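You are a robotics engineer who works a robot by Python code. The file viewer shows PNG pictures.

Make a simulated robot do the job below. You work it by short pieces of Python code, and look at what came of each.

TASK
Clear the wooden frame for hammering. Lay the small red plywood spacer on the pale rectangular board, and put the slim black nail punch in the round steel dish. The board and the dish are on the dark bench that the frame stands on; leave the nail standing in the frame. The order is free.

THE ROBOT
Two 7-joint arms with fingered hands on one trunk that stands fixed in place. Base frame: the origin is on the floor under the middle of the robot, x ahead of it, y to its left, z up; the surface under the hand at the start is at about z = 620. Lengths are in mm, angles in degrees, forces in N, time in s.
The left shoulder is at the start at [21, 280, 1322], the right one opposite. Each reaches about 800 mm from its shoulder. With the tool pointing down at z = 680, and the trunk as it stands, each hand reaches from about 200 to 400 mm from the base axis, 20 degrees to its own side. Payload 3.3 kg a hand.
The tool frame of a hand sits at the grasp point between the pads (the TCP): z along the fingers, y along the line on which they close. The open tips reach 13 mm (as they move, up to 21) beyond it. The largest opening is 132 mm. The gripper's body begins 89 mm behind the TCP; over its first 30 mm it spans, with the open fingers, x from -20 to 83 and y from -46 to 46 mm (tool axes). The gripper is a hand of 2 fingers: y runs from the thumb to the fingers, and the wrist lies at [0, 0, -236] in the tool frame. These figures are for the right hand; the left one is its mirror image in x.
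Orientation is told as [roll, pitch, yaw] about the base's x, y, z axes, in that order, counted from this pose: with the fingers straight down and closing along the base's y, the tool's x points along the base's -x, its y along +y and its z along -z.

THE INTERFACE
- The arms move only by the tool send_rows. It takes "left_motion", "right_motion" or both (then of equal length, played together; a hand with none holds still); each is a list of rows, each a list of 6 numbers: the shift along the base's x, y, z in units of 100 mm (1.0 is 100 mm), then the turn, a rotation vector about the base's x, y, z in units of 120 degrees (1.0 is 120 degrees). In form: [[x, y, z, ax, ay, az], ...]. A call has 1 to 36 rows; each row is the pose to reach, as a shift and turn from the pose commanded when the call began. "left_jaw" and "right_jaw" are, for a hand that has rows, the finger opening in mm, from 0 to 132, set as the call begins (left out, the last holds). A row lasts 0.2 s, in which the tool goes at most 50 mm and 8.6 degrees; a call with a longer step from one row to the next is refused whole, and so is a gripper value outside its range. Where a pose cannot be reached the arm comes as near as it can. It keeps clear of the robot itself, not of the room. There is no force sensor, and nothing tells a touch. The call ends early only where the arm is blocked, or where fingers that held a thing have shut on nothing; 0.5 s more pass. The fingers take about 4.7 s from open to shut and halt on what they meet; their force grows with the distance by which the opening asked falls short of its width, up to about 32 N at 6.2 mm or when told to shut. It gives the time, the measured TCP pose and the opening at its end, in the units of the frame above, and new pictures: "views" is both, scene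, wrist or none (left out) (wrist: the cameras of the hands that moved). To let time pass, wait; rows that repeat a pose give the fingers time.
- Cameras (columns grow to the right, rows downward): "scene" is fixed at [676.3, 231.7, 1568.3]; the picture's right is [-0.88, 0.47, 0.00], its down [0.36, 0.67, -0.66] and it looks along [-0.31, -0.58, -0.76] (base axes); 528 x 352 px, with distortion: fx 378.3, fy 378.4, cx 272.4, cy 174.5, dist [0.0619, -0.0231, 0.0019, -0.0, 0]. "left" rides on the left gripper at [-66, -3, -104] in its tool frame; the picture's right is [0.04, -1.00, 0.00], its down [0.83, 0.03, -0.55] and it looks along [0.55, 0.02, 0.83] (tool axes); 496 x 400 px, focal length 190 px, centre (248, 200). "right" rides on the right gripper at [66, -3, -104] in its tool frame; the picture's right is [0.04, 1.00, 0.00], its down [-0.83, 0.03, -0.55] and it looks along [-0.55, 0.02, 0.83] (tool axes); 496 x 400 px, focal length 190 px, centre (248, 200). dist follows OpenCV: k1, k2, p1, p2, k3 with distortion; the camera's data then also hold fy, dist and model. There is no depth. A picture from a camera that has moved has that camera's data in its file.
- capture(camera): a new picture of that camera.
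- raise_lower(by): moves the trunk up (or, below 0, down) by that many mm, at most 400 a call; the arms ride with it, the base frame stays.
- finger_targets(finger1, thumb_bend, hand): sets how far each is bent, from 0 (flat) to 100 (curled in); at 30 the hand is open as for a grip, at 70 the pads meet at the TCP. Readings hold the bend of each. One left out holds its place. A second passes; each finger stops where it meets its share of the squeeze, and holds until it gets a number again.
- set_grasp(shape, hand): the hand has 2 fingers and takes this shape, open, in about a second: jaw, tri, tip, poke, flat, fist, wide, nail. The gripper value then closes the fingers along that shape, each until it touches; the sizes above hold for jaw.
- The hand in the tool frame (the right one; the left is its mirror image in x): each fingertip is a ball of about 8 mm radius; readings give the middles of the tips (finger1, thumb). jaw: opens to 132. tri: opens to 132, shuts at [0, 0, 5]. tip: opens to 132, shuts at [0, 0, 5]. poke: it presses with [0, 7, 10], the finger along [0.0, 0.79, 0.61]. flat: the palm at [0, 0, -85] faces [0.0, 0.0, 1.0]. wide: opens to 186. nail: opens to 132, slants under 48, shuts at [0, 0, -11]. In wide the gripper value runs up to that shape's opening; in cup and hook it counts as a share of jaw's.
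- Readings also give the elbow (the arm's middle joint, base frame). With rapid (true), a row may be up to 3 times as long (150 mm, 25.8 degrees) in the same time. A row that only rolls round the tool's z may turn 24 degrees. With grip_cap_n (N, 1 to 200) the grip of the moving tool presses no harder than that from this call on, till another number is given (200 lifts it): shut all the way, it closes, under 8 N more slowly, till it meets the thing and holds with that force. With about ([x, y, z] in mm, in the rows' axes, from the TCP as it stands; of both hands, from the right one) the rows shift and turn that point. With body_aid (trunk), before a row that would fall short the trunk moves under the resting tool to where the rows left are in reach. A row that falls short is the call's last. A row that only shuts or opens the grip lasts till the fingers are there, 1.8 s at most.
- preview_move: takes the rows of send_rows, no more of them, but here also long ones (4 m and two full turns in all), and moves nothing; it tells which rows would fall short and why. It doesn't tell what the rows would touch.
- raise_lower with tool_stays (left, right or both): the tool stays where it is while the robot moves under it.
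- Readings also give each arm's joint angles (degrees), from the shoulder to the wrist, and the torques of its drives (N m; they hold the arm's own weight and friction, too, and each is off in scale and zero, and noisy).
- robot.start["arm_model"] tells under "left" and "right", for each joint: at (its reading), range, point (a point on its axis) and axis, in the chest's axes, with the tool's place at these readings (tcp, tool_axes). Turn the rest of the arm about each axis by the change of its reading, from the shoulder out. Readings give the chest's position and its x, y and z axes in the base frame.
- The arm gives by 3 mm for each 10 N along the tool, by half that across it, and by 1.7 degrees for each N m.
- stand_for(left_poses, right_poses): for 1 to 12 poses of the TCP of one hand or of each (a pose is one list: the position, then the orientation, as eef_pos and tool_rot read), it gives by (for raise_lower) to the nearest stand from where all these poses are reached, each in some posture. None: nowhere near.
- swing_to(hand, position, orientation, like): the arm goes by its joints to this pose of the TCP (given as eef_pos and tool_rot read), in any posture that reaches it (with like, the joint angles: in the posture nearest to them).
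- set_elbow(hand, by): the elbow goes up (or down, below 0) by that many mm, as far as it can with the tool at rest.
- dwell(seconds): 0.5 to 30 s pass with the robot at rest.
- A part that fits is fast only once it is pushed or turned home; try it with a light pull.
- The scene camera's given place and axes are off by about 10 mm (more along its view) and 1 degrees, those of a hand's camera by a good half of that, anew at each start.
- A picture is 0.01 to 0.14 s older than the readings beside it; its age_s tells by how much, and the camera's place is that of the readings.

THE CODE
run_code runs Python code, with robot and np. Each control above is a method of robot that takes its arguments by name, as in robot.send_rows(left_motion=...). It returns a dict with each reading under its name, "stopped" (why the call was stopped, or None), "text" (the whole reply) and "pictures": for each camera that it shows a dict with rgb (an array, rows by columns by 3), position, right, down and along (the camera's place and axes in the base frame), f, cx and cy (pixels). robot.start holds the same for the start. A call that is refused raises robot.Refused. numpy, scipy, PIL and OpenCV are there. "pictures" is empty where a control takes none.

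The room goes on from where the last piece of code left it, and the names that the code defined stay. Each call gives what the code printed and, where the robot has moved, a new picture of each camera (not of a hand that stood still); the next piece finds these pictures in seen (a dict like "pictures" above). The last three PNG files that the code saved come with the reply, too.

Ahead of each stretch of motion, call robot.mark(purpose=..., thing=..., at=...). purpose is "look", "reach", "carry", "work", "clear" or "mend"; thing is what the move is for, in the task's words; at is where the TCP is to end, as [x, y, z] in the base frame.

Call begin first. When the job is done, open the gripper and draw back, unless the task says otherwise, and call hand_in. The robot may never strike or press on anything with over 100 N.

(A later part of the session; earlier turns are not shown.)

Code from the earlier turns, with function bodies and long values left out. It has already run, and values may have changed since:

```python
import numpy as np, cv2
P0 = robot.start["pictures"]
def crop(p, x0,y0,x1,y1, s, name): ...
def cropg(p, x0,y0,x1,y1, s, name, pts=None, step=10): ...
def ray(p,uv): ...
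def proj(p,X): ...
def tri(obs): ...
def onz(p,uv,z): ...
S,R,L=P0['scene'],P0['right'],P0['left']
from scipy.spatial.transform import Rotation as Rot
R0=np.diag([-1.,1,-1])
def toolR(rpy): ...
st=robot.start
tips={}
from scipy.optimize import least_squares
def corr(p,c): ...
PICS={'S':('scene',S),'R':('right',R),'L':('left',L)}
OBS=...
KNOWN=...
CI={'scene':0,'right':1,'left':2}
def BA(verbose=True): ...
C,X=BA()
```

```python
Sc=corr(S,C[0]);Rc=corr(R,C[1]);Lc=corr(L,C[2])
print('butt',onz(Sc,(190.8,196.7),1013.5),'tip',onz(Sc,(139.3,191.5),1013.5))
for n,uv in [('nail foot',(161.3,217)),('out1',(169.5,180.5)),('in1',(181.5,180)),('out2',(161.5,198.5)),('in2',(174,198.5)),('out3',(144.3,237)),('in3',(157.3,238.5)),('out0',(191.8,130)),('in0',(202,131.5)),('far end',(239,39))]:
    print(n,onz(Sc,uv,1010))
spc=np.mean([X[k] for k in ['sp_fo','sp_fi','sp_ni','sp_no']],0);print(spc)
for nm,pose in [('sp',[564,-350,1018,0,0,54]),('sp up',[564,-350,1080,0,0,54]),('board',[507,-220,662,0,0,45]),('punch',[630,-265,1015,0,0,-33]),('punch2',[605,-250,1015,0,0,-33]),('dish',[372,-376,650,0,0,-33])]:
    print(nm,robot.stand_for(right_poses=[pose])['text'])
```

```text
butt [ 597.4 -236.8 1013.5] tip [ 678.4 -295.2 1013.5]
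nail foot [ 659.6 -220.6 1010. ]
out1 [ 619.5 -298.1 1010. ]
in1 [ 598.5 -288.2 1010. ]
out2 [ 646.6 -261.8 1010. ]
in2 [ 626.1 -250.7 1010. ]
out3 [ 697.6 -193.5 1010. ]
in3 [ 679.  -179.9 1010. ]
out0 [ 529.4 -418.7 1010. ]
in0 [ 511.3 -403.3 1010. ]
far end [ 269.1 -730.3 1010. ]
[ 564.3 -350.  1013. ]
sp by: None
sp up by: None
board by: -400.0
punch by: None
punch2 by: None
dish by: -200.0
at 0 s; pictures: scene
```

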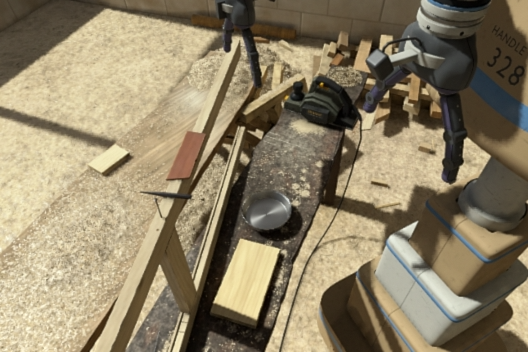

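```python
AM=st['arm_model']
CH=np.array(st['chest position']);CA=np.array(st['chest axes']).T
def fk(q,hand='right',dz=0,full=False):
    m=AM[hand];Rr=np.eye(3);t=np.zeros(3);pts=[]
    for i in range(7):
        p=np.array(m['point'][i]);a=np.array(m['axis'][i]);a=a/np.linalg.norm(a)
        pts.append(Rr@p+t)
        Ri=Rot.from_rotvec(a*np.radians(q[i]-m['at'][i])).as_matrix()
        t=t+Rr@(p-Ri@p);Rr=Rr@Ri
    P=Rr@np.array(m['tcp'])+t;T=Rr@np.array(m['tool_axes']).T
    o=CH+[0,0,dz]
    if full: return o+CA@P,CA@T,[o+CA@p for p in pts]
    return o+CA@P,CA@T
q0=np.array(st['right_joint angles'])
print(fk(q0,full=True))
def ik(P,T,q,hand='right',dz=0,w=0.01):
    rg=np.array(AM[hand]['range'],float);q=np.clip(q,rg[:,0]+2.01,rg[:,1]-2.01)
    def r(x):
        p,t=fk(x,hand,dz)
        return np.r_[p-P,Rot.from_matrix(t@T.T).as_rotvec()*300,w*(x-q)]
    s=least_squares(r,q,bounds=(rg[:,0]+2,rg[:,1]-2),max_nfev=60)
    return s.x,np.linalg.norm(s.fun[:6])
def ori(yaw,tilt,roll=0): return toolR([roll,tilt,yaw])
for nm,P,yaw in [('sp',[564,-350,1018],54),('punch',[632,-262,1015],-36),('punch2',[610,-246,1015],-36)]:
    for tilt in [0,-10,-20,-30,-40]:
        for dz in [0,-100,-200]:
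            q,e=ik(np.array(P),ori(yaw,tilt),q0,dz=dz)
            print(nm,tilt,dz,round(e,1),q,fk(q,dz=dz,full=True)[2][3])
```

```text
(array([ 396.5, -417.6, 1144.6]), array([[-1., -0.,  0.],
       [-0.,  1., -0.],
       [-0., -0., -1.]]), [array([  21.6, -215.5, 1322.3]), array([  21.6, -281.6, 1322.3]), array([  91.7, -264.6, 1371.6]), array([ 266.2, -250.1, 1479.6]), array([ 357.4, -423.7, 1440.1]), array([ 395.8, -417.2, 1380.9]), array([ 396. , -417.3, 1325.9])])
sp 0 0 19.2 [ 96.7   5.7 145.   27.4  59.9  50.   80.6] [ 310.5 -326.6 1331.5]
sp 0 -100 25.6 [109.6   5.  145.   33.2  67.3  55.8  83.8] [ 301.7 -323.  1295.7]
sp 0 -200 46.1 [121.9   4.  145.   38.5  72.5  60.5  86.3] [ 280.  -317.8 1254.4]
sp -10 0 8.0 [ 95.8  10.5 145.   25.8  64.9  41.4  80.6] [ 305.8 -350.7 1326.5]
sp -10 -100 13.3 [108.8  10.  145.   30.9  72.2  48.   84.5] [ 298.2 -348.  1290.4]
sp -10 -200 32.8 [121.2   9.  145.   35.7  77.7  53.3  88.4] [ 277.9 -343.  1249.1]
sp -20 0 0.1 [ 95.   14.7 145.   26.7  68.1  31.5  77.6] [ 300.  -371.2 1322.2]
sp -20 -100 2.9 [107.1  15.1 145.   28.3  76.5  39.4  84.2] [ 293.3 -373.2 1280.2]
sp -20 -200 20.4 [119.8  14.1 145.   32.5  82.   45.5  89.3] [ 275.3 -368.2 1239.2]
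sp -30 0 0.0 [ 97.2  16.3 144.9  38.1  68.3  19.7  67.4] [ 297.3 -378.8 1332.5]
sp -30 -100 0.0 [110.7  16.  144.1  42.3  73.7  28.4  71.7] [ 287.5 -377.9 1296.8]
sp -30 -200 10.3 [120.   17.6 145.   36.   82.   37.2  83.9] [ 269.7 -385.1 1237.5]
sp -40 0 0.0 [ 93.4  20.8 145.   35.8  73.6   9.5  65.3] [ 288.9 -400.2 1313.6]
sp -40 -100 0.0 [109.3  19.  142.3  45.7  77.8  17.   66.7] [ 283.8 -392.8 1289.1]
sp -40 -200 4.6 [120.4  20.6 145.   41.9  82.   28.4  76.6] [ 263.9 -399.3 1236.3]
punch 0 0 67.6 [ 97.6  -5.8 145.   32.4  49.5  43.6 170. ] [ 313.5 -268.2 1336.6]
punch 0 -100 75.0 [110.3  -7.  145.   40.   55.   46.9 170. ] [ 302.9 -262.2 1300.2]
punch 0 -200 94.7 [121.8  -7.6 145.   45.3  59.3  50.4 170. ] [ 281.4 -258.9 1254.7]
punch -10 0 34.4 [ 95.1  -7.6 145.   26.9  42.2  46.8 170. ] [ 313.3 -259.2 1323.6]
punch -10 -100 40.9 [108.7  -9.3 145.   36.   48.4  49.5 170. ] [ 304.  -250.6 1292. ]
punch -10 -200 60.0 [120.7 -10.  145.   41.5  53.5  52.6 170. ] [ 283.1 -246.8 1248.7]
punch -20 0 3.3 [ 90.2  -8.2 145.   16.9  34.   52.4 169.6] [ 312.  -256.1 1298.7]
punch -20 -100 7.2 [105.9 -11.2 145.   30.   41.1  53.2 170. ] [ 305.8 -240.9 1278. ]
punch -20 -200 25.4 [118.7 -12.3 145.   36.7  47.   55.6 170. ] [ 285.8 -235.5 1239.1]
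punch -30 0 4.1 [ 98.2 -21.  145.   45.3  15.7  34.7 158.6] [ 299.7 -192.4 1337.7]
punch -30 -100 6.3 [111.  -21.  145.   48.5  24.6  41.7 159.5] [ 289.4 -192.4 1299.1]
punch -30 -200 0.0 [120.4 -18.7 145.   43.7  33.6  52.1 162.8] [ 276.2 -203.5 1243.3]
punch -40 0 32.7 [ 91.6 -21.  145.   36.    3.1  37.2 154.8] [ 299.7 -192.4 1305.4]
punch -40 -100 39.5 [106.4 -21.  145.   41.8  14.7  43.3 156.1] [ 294.7 -192.4 1277.3]
punch -40 -200 29.4 [118.8 -21.  145.   43.4  23.2  50.3 157.5] [ 276.6 -192.4 1234.4]
punch2 0 0 55.0 [ 99.4  -8.4 145.   37.1  49.9  42.6 170. ] [ 312.  -254.9 1345.5]
punch2 0 -100 64.0 [112.4  -9.6 145.   45.   55.7  45.9 170. ] [ 298.7 -248.8 1310. ]
punch2 0 -200 84.9 [124.1 -10.1 145.   50.1  60.3  49.4 170. ] [ 274.8 -246.4 1264.3]
punch2 -10 0 22.1 [ 97.6 -11.  145.   33.3  42.2  45.3 170. ] [ 311.1 -242.  1336. ]
punch2 -10 -100 30.7 [111.5 -12.7 145.   42.3  48.7  47.9 170. ] [ 298.1 -233.5 1304.6]
punch2 -10 -200 51.1 [123.5 -13.1 145.   47.3  54.2  51.2 170. ] [ 274.6 -231.4 1260.2]
punch2 -20 0 0.0 [ 99.4 -17.8 145.   41.6  29.3  41.  164.8] [ 303.9 -208.  1344.1]
punch2 -20 -100 0.0 [111.  -16.9 145.   42.2  39.6  48.7 168.6] [ 294.7 -212.2 1300.6]
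punch2 -20 -200 17.5 [122.4 -16.3 145.   44.3  47.3  53.4 170. ] [ 274.5 -215.3 1253.5]
punch2 -30 0 24.1 [ 97.8 -21.  145.   43.   18.4  38.1 160.8] [ 299.8 -192.4 1335.9]
punch2 -30 -100 25.1 [111.2 -21.  145.   46.4  28.4  45.1 162.8] [ 289.2 -192.4 1299.6]
punch2 -30 -200 10.4 [121.5 -21.  141.5  44.8  41.9  51.4 170. ] [ 270.9 -193.7 1247.5]
punch2 -40 0 52.2 [ 87.7 -21.  145.   26.8   0.7  45.9 155. ] [ 297.9 -192.4 1286.7]
punch2 -40 -100 56.7 [102.5 -21.  136.7  30.8  27.9  51.  170. ] [ 298.4 -195.3 1261.2]
punch2 -40 -200 44.5 [116.8 -21.  139.2  35.9  36.5  55.  170. ] [ 280.3 -194.5 1227.3]
at 0 s; pictures: none, as the robot has not moved
```

```python
import time
def _rot(a,th):
    K=np.array([[0,-a[2],a[1]],[a[2],0,-a[0]],[-a[1],a[0],0]]);return np.eye(3)+np.sin(th)*K+(1-np.cos(th))*K@K
MD={h:dict(p=np.array(AM[h]['point']),a=np.array([np.array(a)/np.linalg.norm(a) for a in AM[h]['axis']]),at=np.array(AM[h]['at']),tcp=np.array(AM[h]['tcp']),T=Rot.from_matrix(np.array(AM[h]['tool_axes']).T).as_matrix(),rg=np.array(AM[h]['range'],float)) for h in AM}
CA=Rot.from_matrix(CA).as_matrix()
def fkj(q,hand='right',dz=0):
    m=MD[hand];Rr=CA.copy();t=CH+[0,0,dz];pts=[];ax=[]
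    for i in range(7):
        p=m['p'][i];pts.append(Rr@p+t);ax.append(Rr@m['a'][i])
        Ri=_rot(m['a'][i],np.radians(q[i]-m['at'][i]))
        t=t+Rr@(p-Ri@p);Rr=Rr@Ri
    P=Rr@m['tcp']+t;pts=np.array(pts);ax=np.array(ax)
    J=np.r_[np.cross(ax,P-pts).T,ax.T*300]*np.pi/180
    return P,Rr@m['T'],pts,J
def ik(P,T,q,hand='right',dz=0,w=0.01,mar=3):
    rg=MD[hand]['rg'];q=np.clip(q,rg[:,0]+mar+.01,rg[:,1]-mar-.01)
    def r(x):
        p,t,_,_=fkj(x,hand,dz)
        return np.r_[p-P,cv2.Rodrigues(t@T.T)[0].ravel()*300,w*(x-q)]
    def j(x): return np.r_[fkj(x,hand,dz)[3],w*np.eye(7)]
    s=least_squares(r,q,jac=j,bounds=(rg[:,0]+mar,rg[:,1]-mar),max_nfev=40)
    return s.x,np.linalg.norm(s.fun[:6])
rng=np.random.default_rng(0)
def multi(P,T,hand='right',dz=0,n=14):
    rg=MD[hand]['rg'];out=[]
    for i in range(n):
        q,e=ik(np.array(P,float),T,rng.uniform(rg[:,0],rg[:,1]),hand,dz)
        out.append((round(e,0),-min(np.min(q-rg[:,0]),np.min(rg[:,1]-q)),q))
    out.sort(key=lambda a:a[:2]);return out
t0=time.time()
for nm,P,yaws in [('sp',[564,-350,1018],[54,-126]),('punch',[632,-262,1015],[-36,144])]:
  for yaw in yaws:
    for tilt in [0,-10,-20,-30]:
        for dz in [0,-100]:
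            T=ori(yaws[0],tilt)
            if yaw!=yaws[0]: T=T@np.diag([-1,-1,1])
            o=multi(P,T,dz=dz,n=10)[0]
            print(nm,yaw,tilt,dz,o[0],round(-o[1]),o[2])
print(time.time()-t0)
```

```text
sp 54 0 0 0.0 15 [  68.     8.2    7.1   31.1  -20.9  -99.6 -133.6]
sp 54 0 -100 0.0 3 [  77.8    7.6   11.3   32.5  -25.9 -112.  -129.7]
sp 54 -10 0 0.0 7 [ 80.9   3.6  19.4   8.6  58.  -78.5 150.5]
sp 54 -10 -100 0.0 3 [ 91.9   4.1   5.9   5.   61.3 -92.8 150.6]
sp 54 -20 0 0.0 25 [  95.2   27.5 -117.9   38.3  -58.9   34.9  -32.8]
sp 54 -20 -100 0.0 19 [ 108.8   24.9 -127.1   38.4  -65.4   45.5  -31.8]
sp 54 -30 0 0.0 35 [  93.5   39.1 -112.3   51.6  -48.6   31.9  -29.3]
sp 54 -30 -100 0.0 12 [ 101.8   36.8 -100.1   44.   -71.9   29.9  -40.3]
sp -126 0 0 0.0 16 [ 68.8   8.6   7.2  29.4 -24.  -98.9  49.1]
sp -126 0 -100 0.0 3 [  78.2    7.8   11.6   31.7  -27.1 -111.8   51.4]
sp -126 -10 0 0.0 21 [ 68.5  13.1  19.3  27.3 -53.3 -94.4  69.5]
sp -126 -10 -100 0.0 3 [  79.5    6.8   -8.6   28.7   56.8 -112.   -22.6]
sp -126 -20 0 0.0 22 [  94.2   26.8 -115.1   35.5  -61.6   33.9  144.1]
sp -126 -20 -100 0.0 13 [ 106.8   23.  -123.8   32.1  -70.8   44.8  142.2]
sp -126 -30 0 0.0 11 [  55.7    2.6   28.9   57.9   30.2 -103.7  -13.9]
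sp -126 -30 -100 0.0 17 [ 104.2   37.7 -106.8   47.9  -66.6   33.4  144.6]
punch -36 0 0 41.0 10 [ 77.8  -1.8  -0.4  11.6   0.  -84.3 -52.2]
punch -36 0 -100 38.0 10 [ 87.5  -1.8  -0.1  11.6  -0.  -94.2 -52.2]
punch -36 -10 0 17.0 10 [ 77.2  -3.5  -7.6  11.6  -0.1 -79.  -48.3]
punch -36 -10 -100 13.0 10 [ 87.2  -3.7  -6.7  11.6  -0.1 -89.3 -49.4]
punch -36 -20 0 0.0 17 [ 69.   -6.2 -14.9  25.4  18.4 -79.8 -59.9]
punch -36 -20 -100 0.0 19 [ 74.7  -3.  -15.9  36.6   4.4 -96.1 -49.3]
punch -36 -30 0 0.0 27 [ 73.3   3.9 -42.7  29.6 -52.3 -67.8  18.2]
punch -36 -30 -100 0.0 21 [ 81.3   2.3 -26.8  29.9 -62.9 -82.6  17.7]
punch 144 0 0 41.0 10 [ 77.8  -1.8  -0.4  11.6   0.  -84.3 127.8]
punch 144 0 -100 38.0 10 [ 87.4  -1.8  -0.1  11.6   0.  -94.3 127.8]
punch 144 -10 0 17.0 10 [ 77.2  -3.5  -7.6  11.6  -0.  -79.  131.6]
punch 144 -10 -100 13.0 10 [ 87.2  -3.7  -6.7  11.6   0.  -89.3 130.4]
punch 144 -20 0 0.0 15 [ 71.3  -7.9 -12.6  20.3  24.7 -76.6 114. ]
punch 144 -20 -100 0.0 16 [ 77.8  -6.5 -17.7  28.6  28.7 -92.3 109.6]
punch 144 -30 0 0.0 21 [ 57.8  -2.3 -28.1  46.5  23.2 -83.4 123.7]
punch 144 -30 -100 0.0 17 [ 65.9   0.3 -28.   54.3  14.9 -97.9 128.2]
3.478854179382324
at 0 s; pictures: none, as the robot has not moved
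```

```python
CMD={'P':np.array(st['right_eef_pos'],float),'T':toolR([0,0,0])}
def row(P,T,P0_=None,T0_=None):
    P0_=CMD['P'] if P0_ is None else P0_;T0_=CMD['T'] if T0_ is None else T0_
    return [float(v) for v in np.r_[(np.array(P,float)-P0_)/100,np.degrees(Rot.from_matrix(T@T0_.T).as_rotvec())/120]]
FL=np.diag([-1.,-1,1])
for tilt in [0,-10,-20,-25,-30]:
    T=ori(54,tilt)
    r=robot.preview_move(right_motion=[row([564,-350,1085],T),row([564,-350,1016],T)])
    print(tilt,r['text'])
for tilt in [-20,-25,-30]:
  for f in [np.eye(3),FL]:
    T=ori(-36,tilt)@f
    r=robot.preview_move(right_motion=[row([500,-300,1085],ori(54,-25)),row([590,-232,1075],T),row([612,-248,1016],T)])
    print('punch',tilt,f[0,0],r['text'])
```

```text
0 right hand would fall short: row 1, 2 (row 1: joint 3 at its end (1 is at the shoulder); short by 37.0 mm and 11.0 degrees; another posture of the arm reaches the last pose; with body_aid the robot looks for a place from which the rows are in reach)
right fingertips at the last pose, as now bent (base frame): [[502.0, -307.0, 1012.0], [621.0, -394.0, 1012.0]]
-10 right hand would fall short: row 1, 2 (row 1: joint 3 at its end (1 is at the shoulder); short by 15.0 mm and 4.0 degrees; another posture of the arm reaches the last pose; with body_aid the robot looks for a place from which the rows are in reach)
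right fingertips at the last pose, as now bent (base frame): [[502.0, -306.0, 1012.0], [622.0, -393.0, 1012.0]]
-20 every row is in reach
right fingertips at the last pose, as now bent (base frame): [[503.0, -305.0, 1012.0], [622.0, -392.0, 1012.0]]
-25 every row is in reach
right fingertips at the last pose, as now bent (base frame): [[503.0, -305.0, 1012.0], [623.0, -392.0, 1012.0]]
-30 every row is in reach
right fingertips at the last pose, as now bent (base frame): [[503.0, -305.0, 1013.0], [623.0, -392.0, 1013.0]]
punch -20 1.0 right hand would fall short: row 2, 3 (row 2: the arm would meet the robot's body; short by 60.0 mm and 47.0 degrees; another posture of the arm reaches the last pose; with body_aid the robot looks for a place from which the rows are in reach)
right fingertips at the last pose, as now bent (base frame): [[654.0, -189.0, 1012.0], [567.0, -309.0, 1012.0]]
punch -20 -1.0 right hand would fall short: row 2, 3 (row 2: the arm would meet the robot's body; short by 38.0 mm and 33.0 degrees; another posture of the arm reaches the last pose; with body_aid the robot looks for a place from which the rows are in reach)
right fingertips at the last pose, as now bent (base frame): [[567.0, -309.0, 1012.0], [654.0, -189.0, 1012.0]]
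punch -25 1.0 right hand would fall short: row 2, 3 (row 2: the arm would meet the robot's body; short by 64.0 mm and 51.0 degrees; another posture of the arm reaches the last pose; with body_aid the robot looks for a place from which the rows are in reach)
right fingertips at the last pose, as now bent (base frame): [[655.0, -190.0, 1012.0], [568.0, -309.0, 1012.0]]
punch -25 -1.0 right hand would fall short: row 2, 3 (row 2: the arm would meet the robot's body; short by 56.0 mm and 52.0 degrees; another posture of the arm reaches the last pose; with body_aid the robot looks for a place from which the rows are in reach)
right fingertips at the last pose, as now bent (base frame): [[568.0, -309.0, 1012.0], [655.0, -190.0, 1012.0]]
punch -30 1.0 right hand would fall short: row 2, 3 (row 2: the arm would meet the robot's body; short by 67.0 mm and 54.0 degrees; another posture of the arm reaches the last pose; with body_aid the robot looks for a place from which the rows are in reach)
right fingertips at the last pose, as now bent (base frame): [[655.0, -190.0, 1013.0], [568.0, -310.0, 1013.0]]
punch -30 -1.0 right hand would fall short: row 2, 3 (row 2: the arm would meet the robot's body; short by 65.0 mm and 60.0 degrees; another posture of the arm reaches the last pose; with body_aid the robot looks for a place from which the rows are in reach)
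right fingertips at the last pose, as now bent (base frame): [[568.0, -310.0, 1013.0], [655.0, -190.0, 1013.0]]
at 0 s; pictures: scene
```

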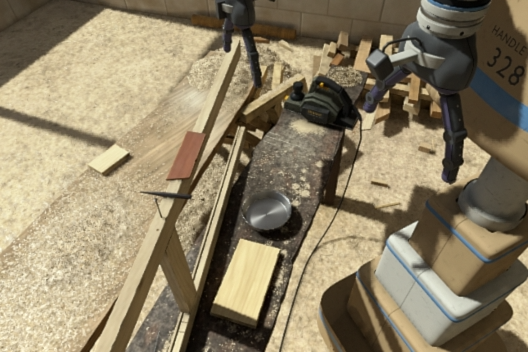

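```python
def fam(P,T,dz=0,hand='right',grid=range(-140,146,20)):
    rg=MD[hand]['rg'];idx=[0,1,3,4,5,6];out=[]
    for q3 in grid:
        best=None
        for q7 in (-110,0,110):
            def full(x): return np.insert(x,2,q3)
            def r(x):
                p,t,_,_=fkj(full(x),hand,dz);return np.r_[p-P,cv2.Rodrigues(t@T.T)[0].ravel()*300]
            s=least_squares(r,[70,15,50,0,0,q7],jac=lambda x:fkj(full(x),hand,dz)[3][:,idx],bounds=(rg[idx,0],rg[idx,1]),max_nfev=30)
            e=np.linalg.norm(s.fun)
            if e<0.5: best=full(s.x);break
        if best is not None: out.append((best,fkj(best,hand,dz)[2][3]))
    return out
def show(nm,P,T,dz):
    print('--',nm,dz)
    for q,e in fam(np.array(P,float),T,dz,grid=[-60,-40,-20,0,20,40,60,80,100,120,130,140,146]): print(np.round(q).astype(int),np.round(e).astype(int))
show('sp',[564,-350,1016],ori(54,-25),0)
show('mid',[480,-260,1050],ori(50,-25),0)
show('mid2',[500,-230,800],ori(45,-25),-150)
show('board',[507,-220,660],ori(45,-25),-150)
show('punch',[612,-248,1016],ori(-36,-25),-150)
show('punch pre',[590,-232,1070],ori(-36,-25),-150)
show('dish',[347,-358,650],ori(-36,-25),-150)
```

```text
-- sp 0
[ 74  25   0  12 -76 -58 -93] [ 284 -403 1277]
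[ 68  21  20  21 -75 -76 -97] [ 279 -397 1245]
[  62   13   40   35  -67  -94 -109] [ 278 -366 1211]
[ 84   9  60  10  76 -55 118] [ 305 -354 1307]
[ 95  15 140  29  71  21  77] [ 299 -375 1321]
[ 97  15 146  36  66  26  69] [ 300 -371 1334]
-- mid 0
[ 74  45 -60  90 -83  -8 -10] [ 240 -469 1272]
[109 -20 120  91  79  -5  61] [ 293 -204 1399]
[114 -17 130  93  70   0  58] [ 289 -218 1421]
[119 -12 140  95  61   5  54] [ 285 -237 1442]
[122  -9 146  96  55   7  51] [ 281 -251 1454]
-- mid2 -150
[ 61  37 -60  80 -70 -20 -17] [ 245 -435 1062]
[ 52  31 -40  76 -80 -31 -24] [ 238 -416 1029]
[  33   -7    0   83   58 -103  172] [ 201 -248  944]
[  36  -17   40   84  -53 -102 -113] [ 204 -213  955]
[ 98 -21 130  82  61 -12  73] [ 301 -198 1192]
[102 -17 140  84  54  -7  67] [ 304 -214 1209]
[104 -14 146  85  50  -5  64] [ 305 -226 1219]
-- board -150
[ 48  24 -60  51 -49 -18 -44] [ 236 -379  999]
[ 42  21 -40  49 -53 -29 -58] [ 223 -367  978]
[ 36  15 -20  49 -53 -42 -73] [ 209 -349  958]
[ 31   7   0  52 -47 -55 -92] [ 193 -320  939]
[  27   -6   20   59  -23  -69 -129] [ 177 -261  925]
[ 38 -20  40  57  34 -66 164] [ 208 -198  963]
[ 48 -22  60  52  48 -55 139] [ 238 -193  996]
[ 57 -22  80  49  53 -43 122] [ 259 -198 1023]
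[ 65 -20 100  49  53 -30 108] [ 275 -209 1045]
[ 71 -16 120  51  50 -19  93] [ 288 -223 1065]
[ 74 -14 130  52  47 -14  86] [ 293 -233 1075]
[ 77 -11 140  54  43  -9  79] [ 298 -243 1084]
[ 78  -9 146  55  40  -6  74] [ 300 -250 1090]
-- punch -150
[  87  -15  -20   19   69  -89 -105] [ 302 -199 1181]
[  96  -17    0    3   68  -70 -106] [ 295 -194 1226]
[ 103   -6  140    3   68   63 -160] [ 311 -271 1213]
[119 -21 146  50  35  48 164] [ 276 -193 1285]
-- punch pre -150
[  91  -13  -40   22   77 -111 -109] [ 301 -200 1197]
[  97  -18  -20    9   78  -92 -113] [ 290 -181 1231]
[  96   -4    0   18  -78 -106   25] [ 308 -259 1228]
[ 120  -22  130   40   64   46 -172] [ 271 -194 1296]
[ 111   -9  140    9   78   64 -153] [ 301 -255 1256]
[ 109   -7  146    5   77   70 -153] [ 304 -262 1245]
-- dish -150
[ 26  46 -60  99 -51 -65  54] [ 129 -474  980]
[ 11  41 -40 100 -44 -70  33] [  87 -460  950]
[ -7  18 -20 102  27 -74 -56] [  11 -364  892]
[  -5   -8    0   99   52  -63 -109] [  24 -242  882]
at 0 s; pictures: none, as the robot has not moved
```

```python
def ori2(yaw,tilt,roll):
    # tilt about closing axis, then roll about the (horizontal) object axis, then yaw
    return (Rot.from_euler('z',yaw,degrees=True)*Rot.from_euler('x',roll,degrees=True)*Rot.from_euler('y',tilt,degrees=True)).as_matrix()@R0
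for tilt,roll in [(-15,0),(-20,0),(-15,10),(-20,10),(-20,15),(-25,15),(-25,20),(-15,20)]:
  for f in [np.eye(3),FL]:
    T=ori2(-36,tilt,roll)@f
    r=robot.preview_move(right_motion=[row([507,-240,1000],ori(45,-22)),row(np.array([612,-248,1016])-55*T[:,2],T),row([612,-248,1016],T)])
    print('punch',tilt,roll,f[0,0],np.round(T[:,2],2).tolist(),r['text'].split('\n')[0][:140], ik(np.array([612,-248,1016]),T,[99,-10,140,42,29,41,165 if f[0,0]>0 else -15]))
```

```text
punch -15 0 1.0 [0.21, -0.15, -0.97] right hand would fall short: row 2, 3 (row 2: the arm would meet the robot's body; short by 84.0 mm and 58.0 degrees; another posture of the (array([ 97.3, -13.1, 144. ,  33.9,  37.8,  44.7, 169. ]), np.float64(9.77803285993971))
punch -15 0 -1.0 [0.21, -0.15, -0.97] every row is in reach (array([ 92.4,  -8.6, 144. ,  19.8,  43.3,  51.6,  -3.9]), np.float64(5.161159535036407))
punch -20 0 1.0 [0.28, -0.2, -0.94] right hand would fall short: row 2, 3 (row 2: the arm would meet the robot's body; short by 86.0 mm and 63.0 degrees; another posture of the (array([ 98.7, -17.1, 144. ,  39.7,  30.7,  41.6, 166. ]), np.float64(0.00012166145799104448))
punch -20 0 -1.0 [0.28, -0.2, -0.94] right hand would fall short: row 2, 3 (row 2: the arm would meet the robot's body; short by 49.0 mm and 46.0 degrees; another posture of the (array([ 98.5, -17.1, 143.4,  39.4,  31.5,  41.5, -13.4]), np.float64(0.001702295472226794))
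punch -15 10 1.0 [0.31, -0.02, -0.95] every row is in reach (array([101.4, -13.1, 144. ,  45.7,  39.3,  29.9, 166.9]), np.float64(0.0004367580265365154))
punch -15 10 -1.0 [0.31, -0.02, -0.95] every row is in reach (array([101.4, -13.1, 144. ,  45.8,  39.3,  29.9, -13.1]), np.float64(0.0005053243735084511))
punch -20 10 1.0 [0.37, -0.07, -0.93] right hand would fall short: row 2, 3 (row 2: the arm would meet the robot's body; short by 67.0 mm and 51.0 degrees; another posture of the (array([104.1, -18.9, 143.7,  56.3,  32.5,  22.8, 164. ]), np.float64(0.0009206255064640255))
punch -20 10 -1.0 [0.37, -0.07, -0.93] right hand would fall short: row 2, 3 (row 2: the arm would meet the robot's body; short by 79.0 mm and 76.0 degrees; another posture of the (array([104.2, -18.8, 143.9,  56.3,  32.3,  22.8, -16.2]), np.float64(0.00070553486961074))
punch -20 15 1.0 [0.42, -0.0, -0.91] right hand would fall short: row 2, 3 (row 2: the arm would meet the robot's body; short by 51.0 mm and 39.0 degrees; another posture of the (array([105.6, -18.6, 144. ,  62. ,  33.5,  14.7, 162.7]), np.float64(0.0012541512679726172))
punch -20 15 -1.0 [0.42, -0.0, -0.91] right hand would fall short: row 2, 3 (row 2: the arm would meet the robot's body; short by 67.0 mm and 65.0 degrees; another posture of the (array([105.6, -18.6, 144. ,  62. ,  33.5,  14.7, -17.3]), np.float64(0.001190802774873596))
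punch -25 15 1.0 [0.48, -0.06, -0.88] right hand would fall short: row 2, 3 (row 2: the arm would meet the robot's body; short by 63.0 mm and 52.0 degrees; another posture of the (array([105.3, -20. , 144. ,  63.6,  29.6,  12.1, 162.4]), np.float64(12.428923070232367))
punch -25 15 -1.0 [0.48, -0.06, -0.88] right hand would fall short: row 2, 3 (row 2: the arm would meet the robot's body; short by 82.0 mm and 84.0 degrees; another posture of the (array([105.3, -20. , 144. ,  63.6,  29.6,  12.1, -17.7]), np.float64(12.396148770020604))
punch -25 20 1.0 [0.52, 0.0, -0.85] right hand would fall short: row 2, 3 (row 2: the arm would meet the robot's body; short by 50.0 mm and 42.0 degrees; another posture of the (array([106.4, -20. , 144. ,  69.3,  31. ,   3.6, 161.7]), np.float64(9.826879554802844))
punch -25 20 -1.0 [0.52, 0.0, -0.85] right hand would fall short: row 2, 3 (row 2: the arm would meet the robot's body; short by 77.0 mm and 79.0 degrees; another posture of the (array([106.4, -20. , 144. ,  69.3,  31. ,   3.5, -18.3]), np.float64(9.787080576658902))
punch -15 20 1.0 [0.4, 0.12, -0.91] every row is in reach (array([104.7, -13. , 144. ,  58.6,  40.8,  13.3, 162.4]), np.float64(0.0010012924417749994))
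punch -15 20 -1.0 [0.4, 0.12, -0.91] every row is in reach (array([104.7, -13. , 144. ,  58.6,  40.8,  13.3, -17.6]), np.float64(0.001059395251211216))
at 0 s; pictures: scene
```

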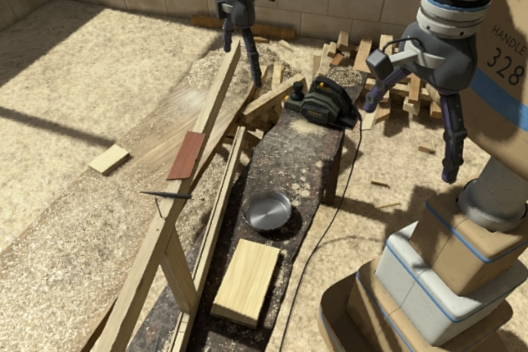

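```python
from scipy.spatial.transform import Slerp
from math import comb
def plan(ctrl,T1,vmax=40,wmax=7.5,nmin=3,rs=(0,1)):
    pts=np.array([CMD['P']]+[np.array(c,float) for c in ctrl]);k=len(pts)-1
    sl=Slerp([0,1],Rot.from_matrix([CMD['T'],T1]))
    for n in range(nmin,37):
        u=np.arange(0,n+1)/n
        s=0.45*u+0.55*(3*u**2-2*u**3)
        Ps=sum(np.outer(comb(k,i)*s**i*(1-s)**(k-i),pts[i]) for i in range(k+1))
        Ts=sl(np.clip((s-rs[0])/(rs[1]-rs[0]),0,1))
        if np.max(np.linalg.norm(np.diff(Ps,axis=0),axis=1))<=vmax and np.degrees(np.max((Ts[1:]*Ts[:-1].inv()).magnitude()))<=wmax: break
    return [(p,t) for p,t in zip(Ps[1:],Ts[1:].as_matrix())]
def rep(r):
    print('stopped',r['stopped'],'t',r['time'],'pos',r['right_eef_pos'],'cmd',CMD['P'],'rot',r['right_tool_rot'],'w',r['right_width'],'tips',r['right_fingertips'],'q',r['right_joint angles'],'elbow',r['right_elbow'],'chest',r['chest position'])
def run(pl,**kw):
    r=robot.send_rows(right_motion=[row(p,t) for p,t in pl],**kw)
    CMD['P'],CMD['T']=np.array(pl[-1][0],float),pl[-1][1]
    rep(r);return r
def pv(pl): print(robot.preview_move(right_motion=[row(p,t) for p,t in pl])['text'])
Tsp=ori(54,-22);G=np.array([564.,-350,1018])
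pre=G-60*Tsp[:,2]
pl=plan([pre+[-25,-20,45],pre],Tsp)
pv(pl+[(G,Tsp),(G+[0,0,35],Tsp),([507,-220,1030],ori(45,-22)),([507,-220,900],ori(45,-22))])
robot.mark(purpose='reach',thing='red plywood spacer',at=G.tolist())
r1=run(pl,right_jaw=72,views='both')
P1=r1['pictures']
print({k:v for k,v in P1['right'].items() if k!='rgb'})
print(toolR(r1['right_tool_rot']).T@(P1['right']['position']-r1['right_eef_pos']))
R1c=corr(P1['right'],C[1])
cropg(P1['right'],100,60,400,330,4,'a.png',[proj(R1c,X[k]) for k in X],step=20)
cropg(P1['scene'],110,40,260,240,6,'b.png')
```

```text
right hand would fall short: row 13 (row 13: the arm would meet the robot's body; short by 23.0 mm and 1.0 degrees; another posture of the arm reaches the last pose; with body_aid the robot looks for a place from which the rows are in reach)
right fingertips at the last pose, as now bent (base frame): [[454.0, -167.0, 896.0], [558.0, -271.0, 896.0]]
stopped None t 2.6 pos [552.6, -369.5, 1071.9] cmd [ 550.8 -368.2 1073.6] rot [0.0, -22.0, 53.8] w 71.9 tips [[-0.3, 44.4, 5.7], [-0.2, -44.7, 5.0]] q [105.8, 12.7, 135.2, 40.8, 74.8, 25.1, 74.0] elbow [294.3, -365.7, 1378.6] chest [6.7, -3.8, 1321.4]
{'position': array([ 494.7, -453.9, 1144. ]), 'right': array([-0.8,  0.6, -0. ]), 'down': array([0.3, 0.5, 0.8]), 'along': array([ 0.5,  0.7, -0.6]), 'f': 189.7, 'cx': 248.0, 'cy': 200.0, 'age_s': 0.026}
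[  67.8   -3.1 -105.2]
at 3 s; pictures: scene, right, a.png, b.png
```

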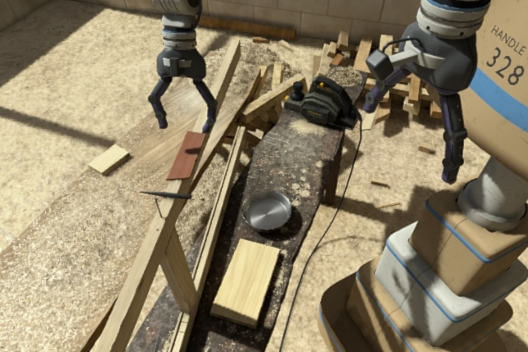

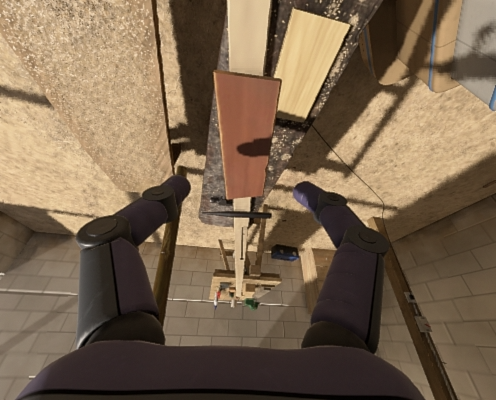

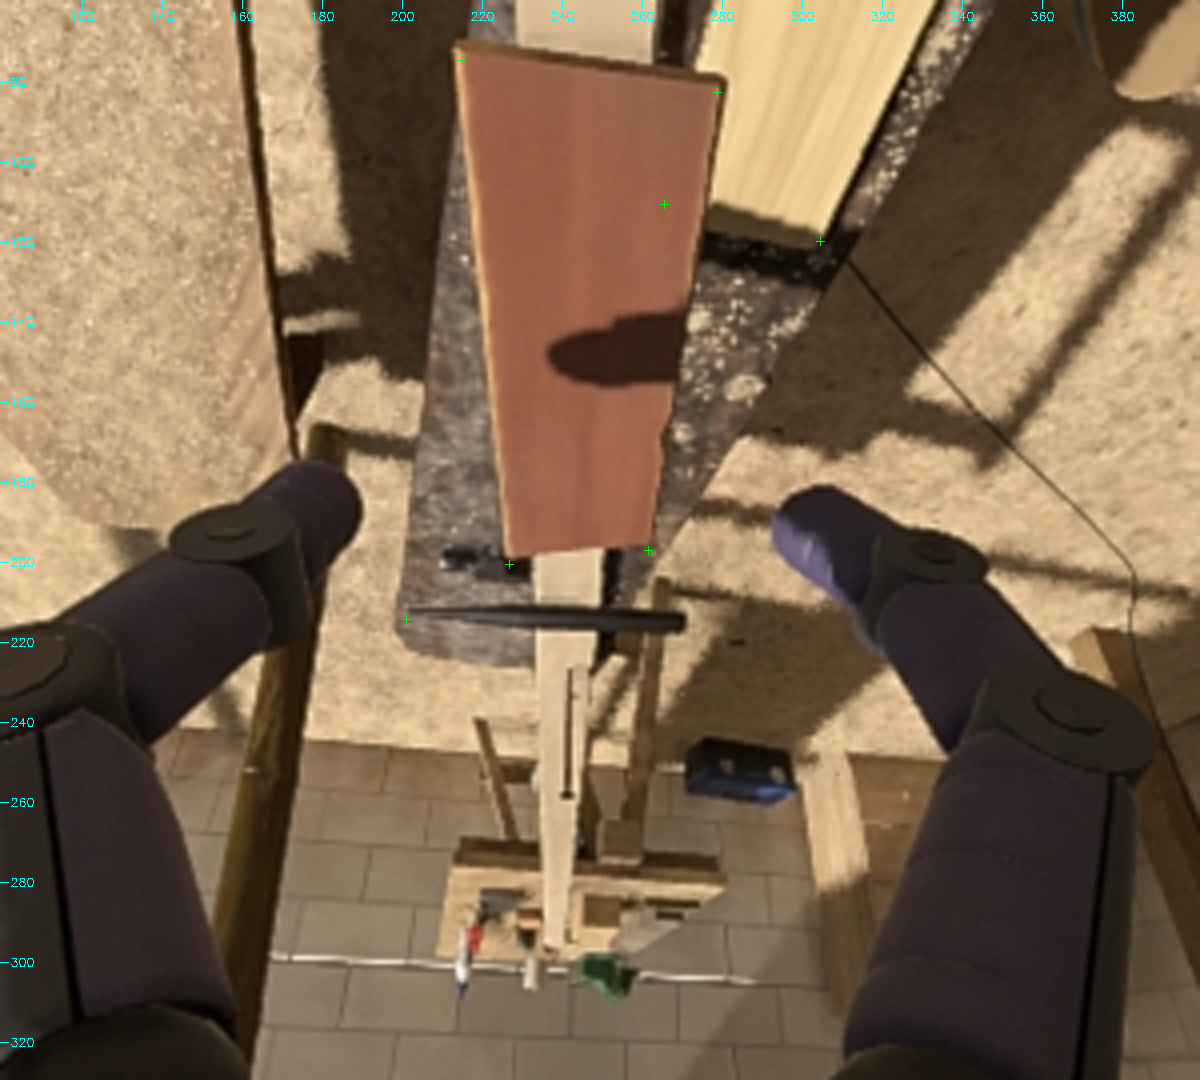

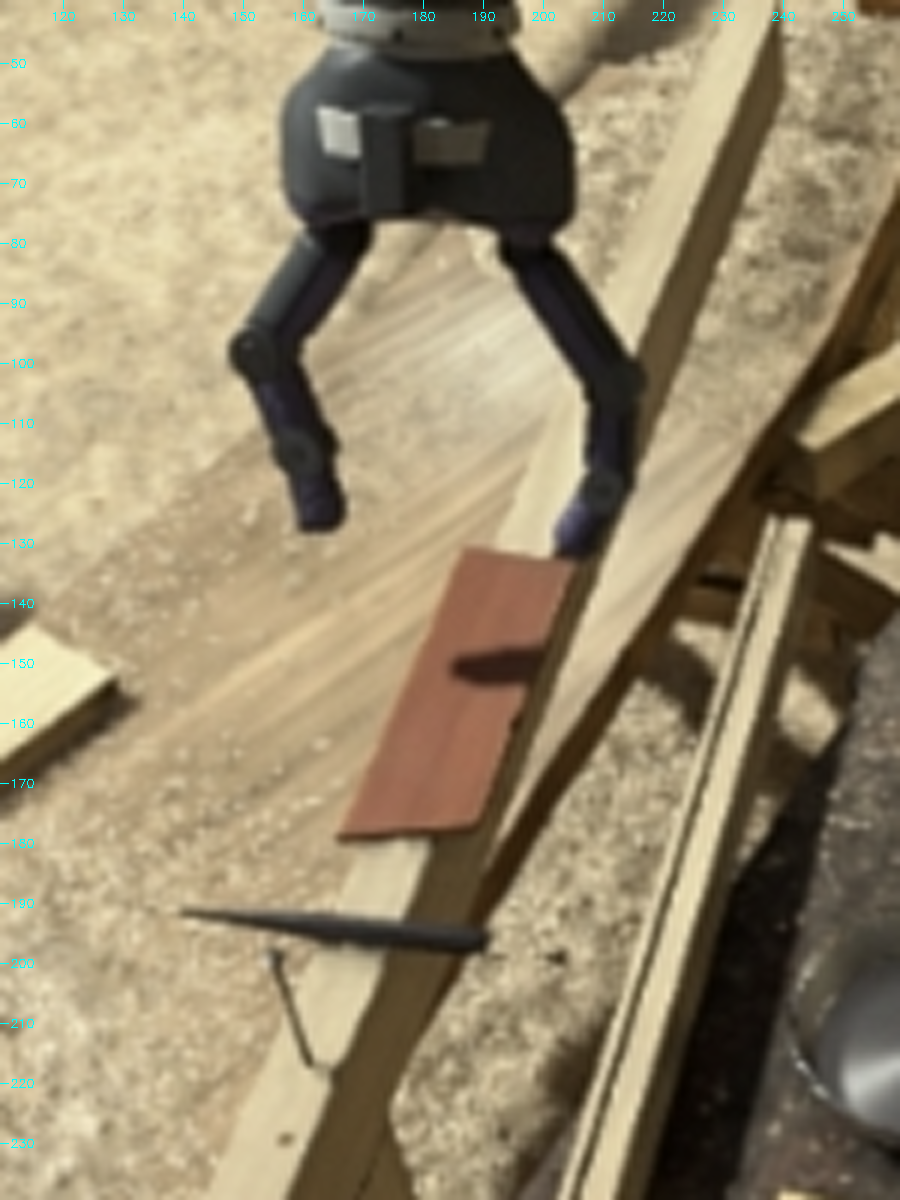

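```python
cropg(P1['right'],200,0,360,135,8,'a.png')
cropg(P1['right'],165,165,325,270,8,'b.png')
cropg(P1['scene'],145,105,225,145,14,'c.png',[proj(Sc,np.array(r1['right_eef_pos'])+toolR(r1['right_tool_rot'])@t) for t in r1['right_fingertips']])
```

```text
at 3 s; pictures: a.png, b.png, c.png
```

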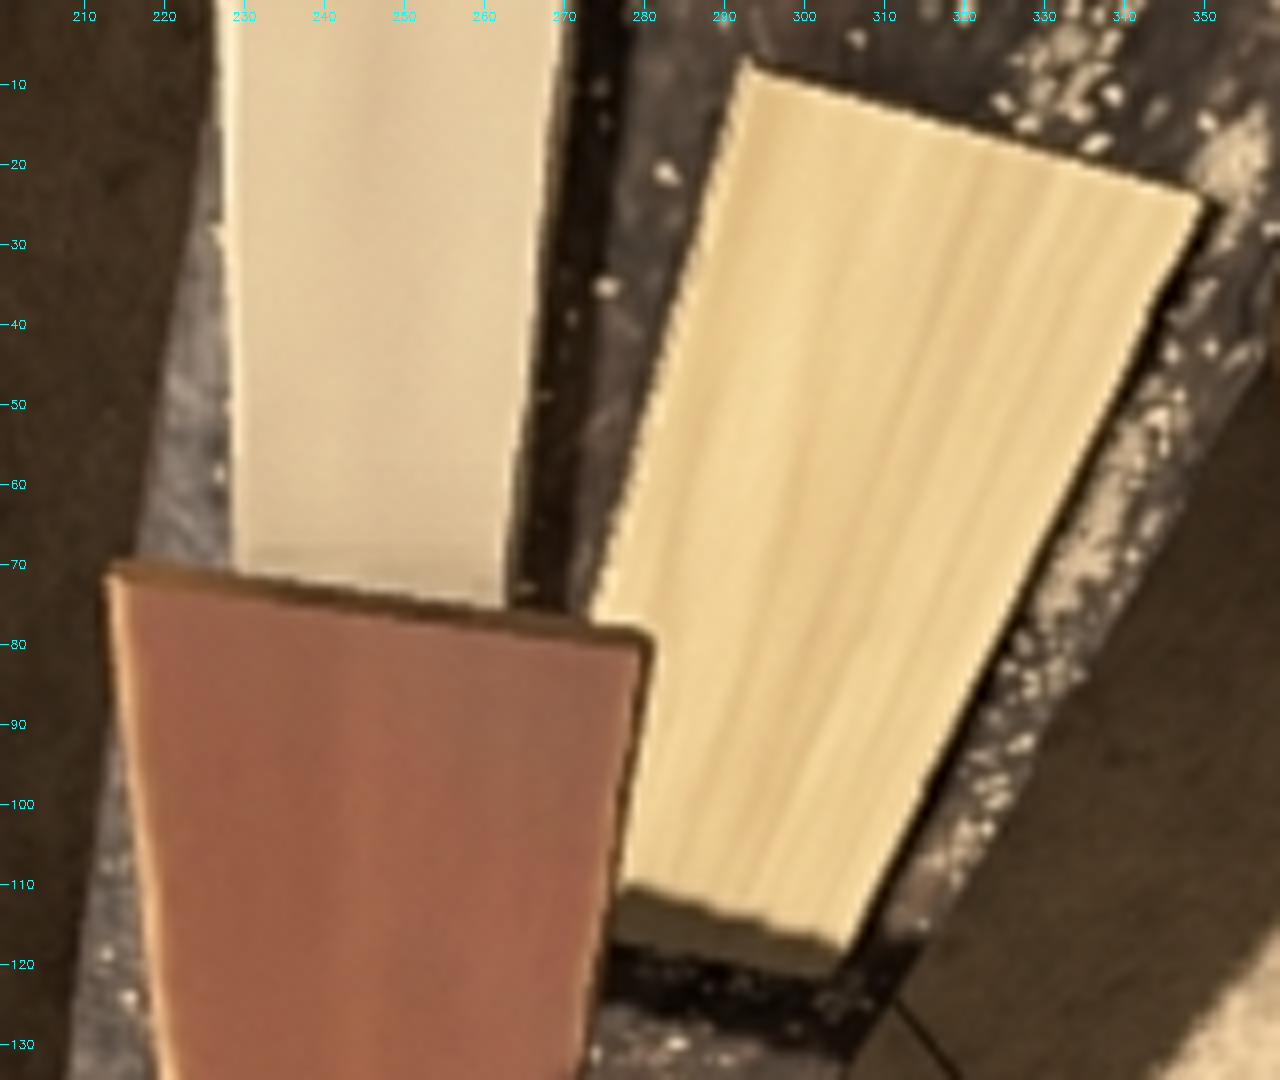

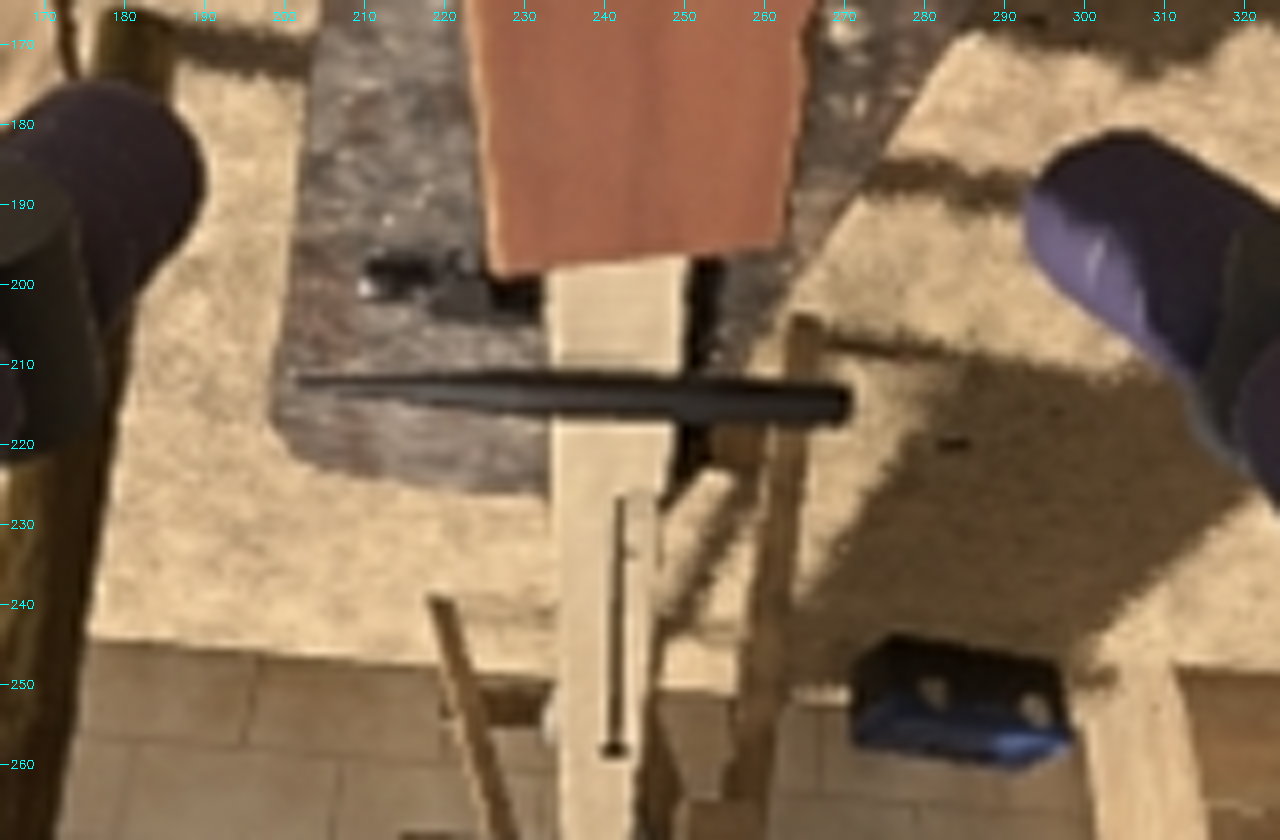

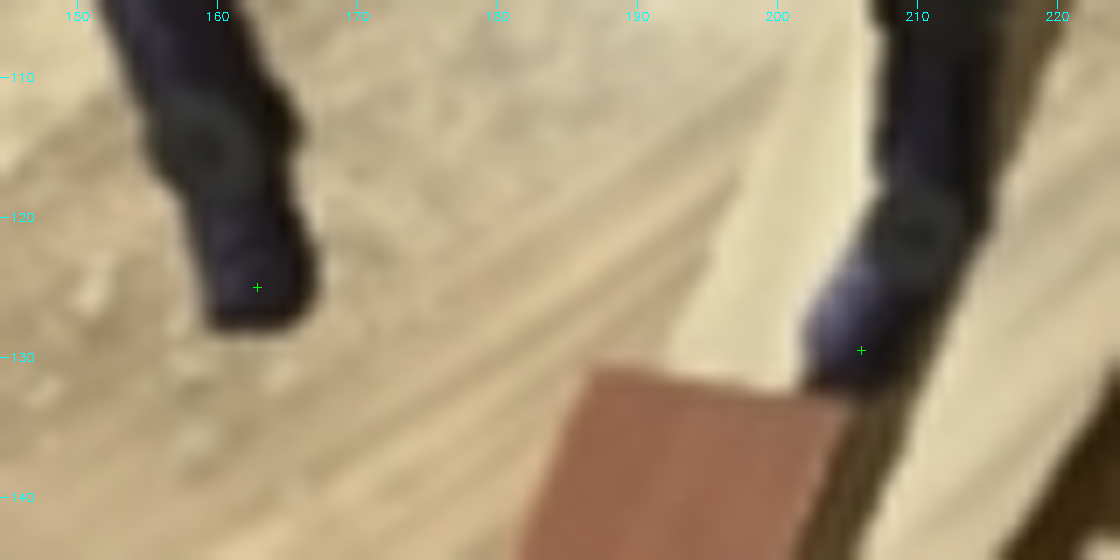

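```python
PICS['R1']=('right',P1['right'])
for n,uv in dict(sp_fo=(213.2,71.8),sp_fi=(280.6,80.8),sp_ni=(262.3,195.2),sp_no=(225.8,199.3),ptip=(201.3,212.0),b_fo=(292.2,6.8),b_fi=(350.2,24.4),b_ni=(305.6,118.3),dust1=(353.8,19.5)).items(): OBS[n].append(('R1',uv))
OBS['pbutt']=[('S',(190.6,196.6)),('R1',(270.8,215.0))]
OBS['nfoot']=[('S',(161.3,217.2)),('R1',(242,226.3))]
OBS['nhead']=[('S',(154.8,199.2)),('R1',(241.3,258.3))]
def tipsw(r): return [np.array(r['right_eef_pos'])+toolR(r['right_tool_rot'])@np.array(t) for t in r['right_fingertips']]
t1=tipsw(r1)
KNOWN+=[('S',(205.8,128.8),t1[0],.8),('S',(163,124.3),t1[1],.8),('R1',(304.5,192.8),t1[0],2.5),('R1',(177.7,187),t1[1],2.5)]
C,X=BA()
Sc=corr(S,C[0]);R1c=corr(P1['right'],C[1])
a=X['sp_no']-X['sp_fo'];b=X['sp_ni']-X['sp_fi']
print(np.degrees(np.arctan2(a[1],a[0])),np.degrees(np.arctan2(b[1],b[0])),np.mean([X[k] for k in ['sp_fo','sp_fi','sp_ni','sp_no']],0))
print('low rail',[onz(Sc,uv,665) for uv in [(228,187),(208,250),(241,127)]])
for dz in [-150,-250,-300]:
    show('board',[507,-220,660],ori(45,-22),dz)
```

```text
[[4.37, -5.07, 0.51, 0.97, -0.21, 0.0], [5.86, 3.74, -2.38, 0.12, -0.26, -0.4], [-2.17, -1.72, -6.65, -0.02, 0.2, 0.42]] 13.488389559641105
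sp_fo [ 541.4 -420.3 1009.9] [1.  0.9 1.6]
sp_fi [ 507.4 -391.9 1011.1] [0.8 0.8 1.4]
sp_ni [ 582.9 -288.2 1011.8] [0.9 1.1 1.2]
sp_no [ 625.3 -305.  1011.4] [1.1 1.1 1.3]
ptip [ 678.4 -297.1 1009.8] [1.2 1.2 1.3]
dish [ 370.3 -380.3  634.6] [1.9 1.9 5.1]
b_fo [ 477.9 -337.7  640.7] [1.5 1.1 4.2]
b_fi [ 393.3 -251.4  641.9] [1.6 1.1 3.9]
b_ni [ 538.4 -106.1  644.5] [1.4 1.4 3.6]
b_no [ 616.6 -194.4  649.5] [1.7 1.8 4.3]
dust1 [ 382.5 -246.7  620.5] [1.6 1.1 4.1]
pbutt [ 597.5 -239.  1010.4] [1.  1.3 1.2]
nfoot [ 659.7 -223.2 1005. ] [1.1 1.4 1.4]
nhead [ 659.2 -222.5 1058.2] [1.1 1.5 1.2]
[-0.1  0.4 -0.4  0.5  0.2 -0.1  0.7 -0.6  0.9 -0.  -0.4 -0.2  0.2 -0.1
  0.1 -0.6 -0.4  0.3 -0.6  0.1 -0.6  0.6  0.9 -0.2  0.2  0.2 -0.4 -0.4
 -0.1  0.5 -0.5  0.2  0.1  0.2  0.1  0.6 -0.5  0.2 -0.4 -0.  -0.1 -0.4
  0.7 -0.   0.1 -0.2  0.5  0.1 -0.2 -0.5 -0.1 -0.4 -0.4 -0.2  0.1 -0.8
 -0.2 -0.2 -0.   0.2  0.5  0.1 -0.4  0.5  0.2  0.   0.1 -0.8  0.8  0.7
 -0.8  0.4 -0.1 -0.   0.1 -0.  -0.1 -0.   0.1 -0.   0.1  0.  -0.1  0.
 -0.1 -1.1  0.4 -0.5 -0.2 -0.3  0.3  0.5  1.   0.5  0.3  0.6 -0.5 -0.4
  0.1  0.   0.3  0.5 -0.   0.5 -0.  -0.4 -0.5  0.   0.5 -0.6  0.   1.2
 -0.3  0.   1.5  0.9 -0.5  0.2 -0.5 -0.8 -0.5 -0.4 -1.3 -0.   0.4  0.8]
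53.94039427538384 53.92973859207705 [ 564.2 -351.3 1011. ]
low rail [array([ 436.6, -509. ,  665. ]), array([ 573.9, -329. ,  665. ]), array([ 281., -748.,  665.])]
-- board -150
[ 51  22 -60  47 -52 -20 -44] [ 246 -367 1005]
[ 44  19 -40  46 -54 -32 -58] [ 233 -357  984]
[ 38  14 -20  46 -53 -45 -73] [ 218 -341  964]
[ 32   6   0  50 -45 -59 -94] [ 200 -313  943]
[  29  -10   20   59   -5  -73 -146] [ 182 -242  931]
[ 41 -20  40  52  41 -63 160] [ 220 -199  973]
[ 50 -22  60  48  51 -51 139] [ 245 -197 1004]
[ 58 -21  80  46  54 -38 123] [ 263 -202 1028]
[ 65 -19 100  46  54 -26 109] [ 277 -211 1048]
[ 72 -16 120  48  50 -14  95] [ 288 -224 1067]
[ 75 -14 130  50  46  -9  88] [ 293 -231 1077]
[ 77 -12 140  52  42  -4  81] [ 298 -241 1086]
[ 79 -10 146  53  39  -1  76] [ 300 -247 1091]
-- board -250
[ 59  30 -60  68 -68 -23 -24] [ 255 -405  946]
[ 51  25 -40  65 -75 -35 -33] [ 245 -388  917]
[ 45  18 -20  62 -81 -49 -43] [ 237 -363  892]
[ 41  10   0  61 -84 -66 -54] [ 230 -331  873]
[ 38  -1  20  63 -79 -83 -73] [ 221 -289  858]
[ 92 -21 130  72  56  -9  80] [ 301 -197 1061]
[ 95 -18 140  74  50  -5  74] [ 305 -211 1076]
[ 97 -15 146  75  46  -2  70] [ 308 -221 1084]
-- board -300
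[ 65  32 -60  74 -76 -21 -16] [ 263 -414  922]
[  41  -16   40   77  -67 -106  -98] [ 224 -219  820]
[ 99 -23 130  79  60  -7  77] [ 298 -189 1049]
[104 -19 140  81  53  -2  72] [ 300 -204 1066]
[106 -16 146  82  48   1  69] [ 301 -214 1075]
at 3 s; pictures: none, as the robot has not moved
```

```python
G=np.array([562.4,-352.2,1014.3])
robot.mark(purpose='reach',thing='red plywood spacer',at=G.tolist())
r2=run(plan([G],Tsp,vmax=20),right_jaw=60,views='both')
P2=r2['pictures']
print(toolR(r2['right_tool_rot']).T@(P2['right']['position']-r2['right_eef_pos']),tipsw(r2))
R2c=corr(P2['right'],C[1])
cropg(P2['right'],140,80,350,290,5,'a.png',[proj(R2c,X[k]) for k in X]+[proj(R2c,t) for t in tipsw(r2)],step=20)
cropg(P2['scene'],145,105,225,205,10,'b.png',[proj(Sc,t) for t in tipsw(r2)])
```

```text
stopped None t 4.0 pos [564.7, -353.7, 1012.5] cmd [ 562.4 -352.2 1014.3] rot [0.0, -22.0, 53.8] w 59.0 tips [[-1.0, 36.7, 4.8], [0.5, -37.8, 4.9]] q [96.8, 13.4, 141.2, 33.5, 68.3, 25.1, 74.4] elbow [299.0, -367.5, 1333.5] chest [5.9, -3.2, 1321.7]
[  67.4   -3.7 -104.5] [array([ 536.7, -329.8, 1008.4]), array([ 596. , -374.9, 1007.8])]
at 4 s; pictures: scene, right, a.png, b.png
```

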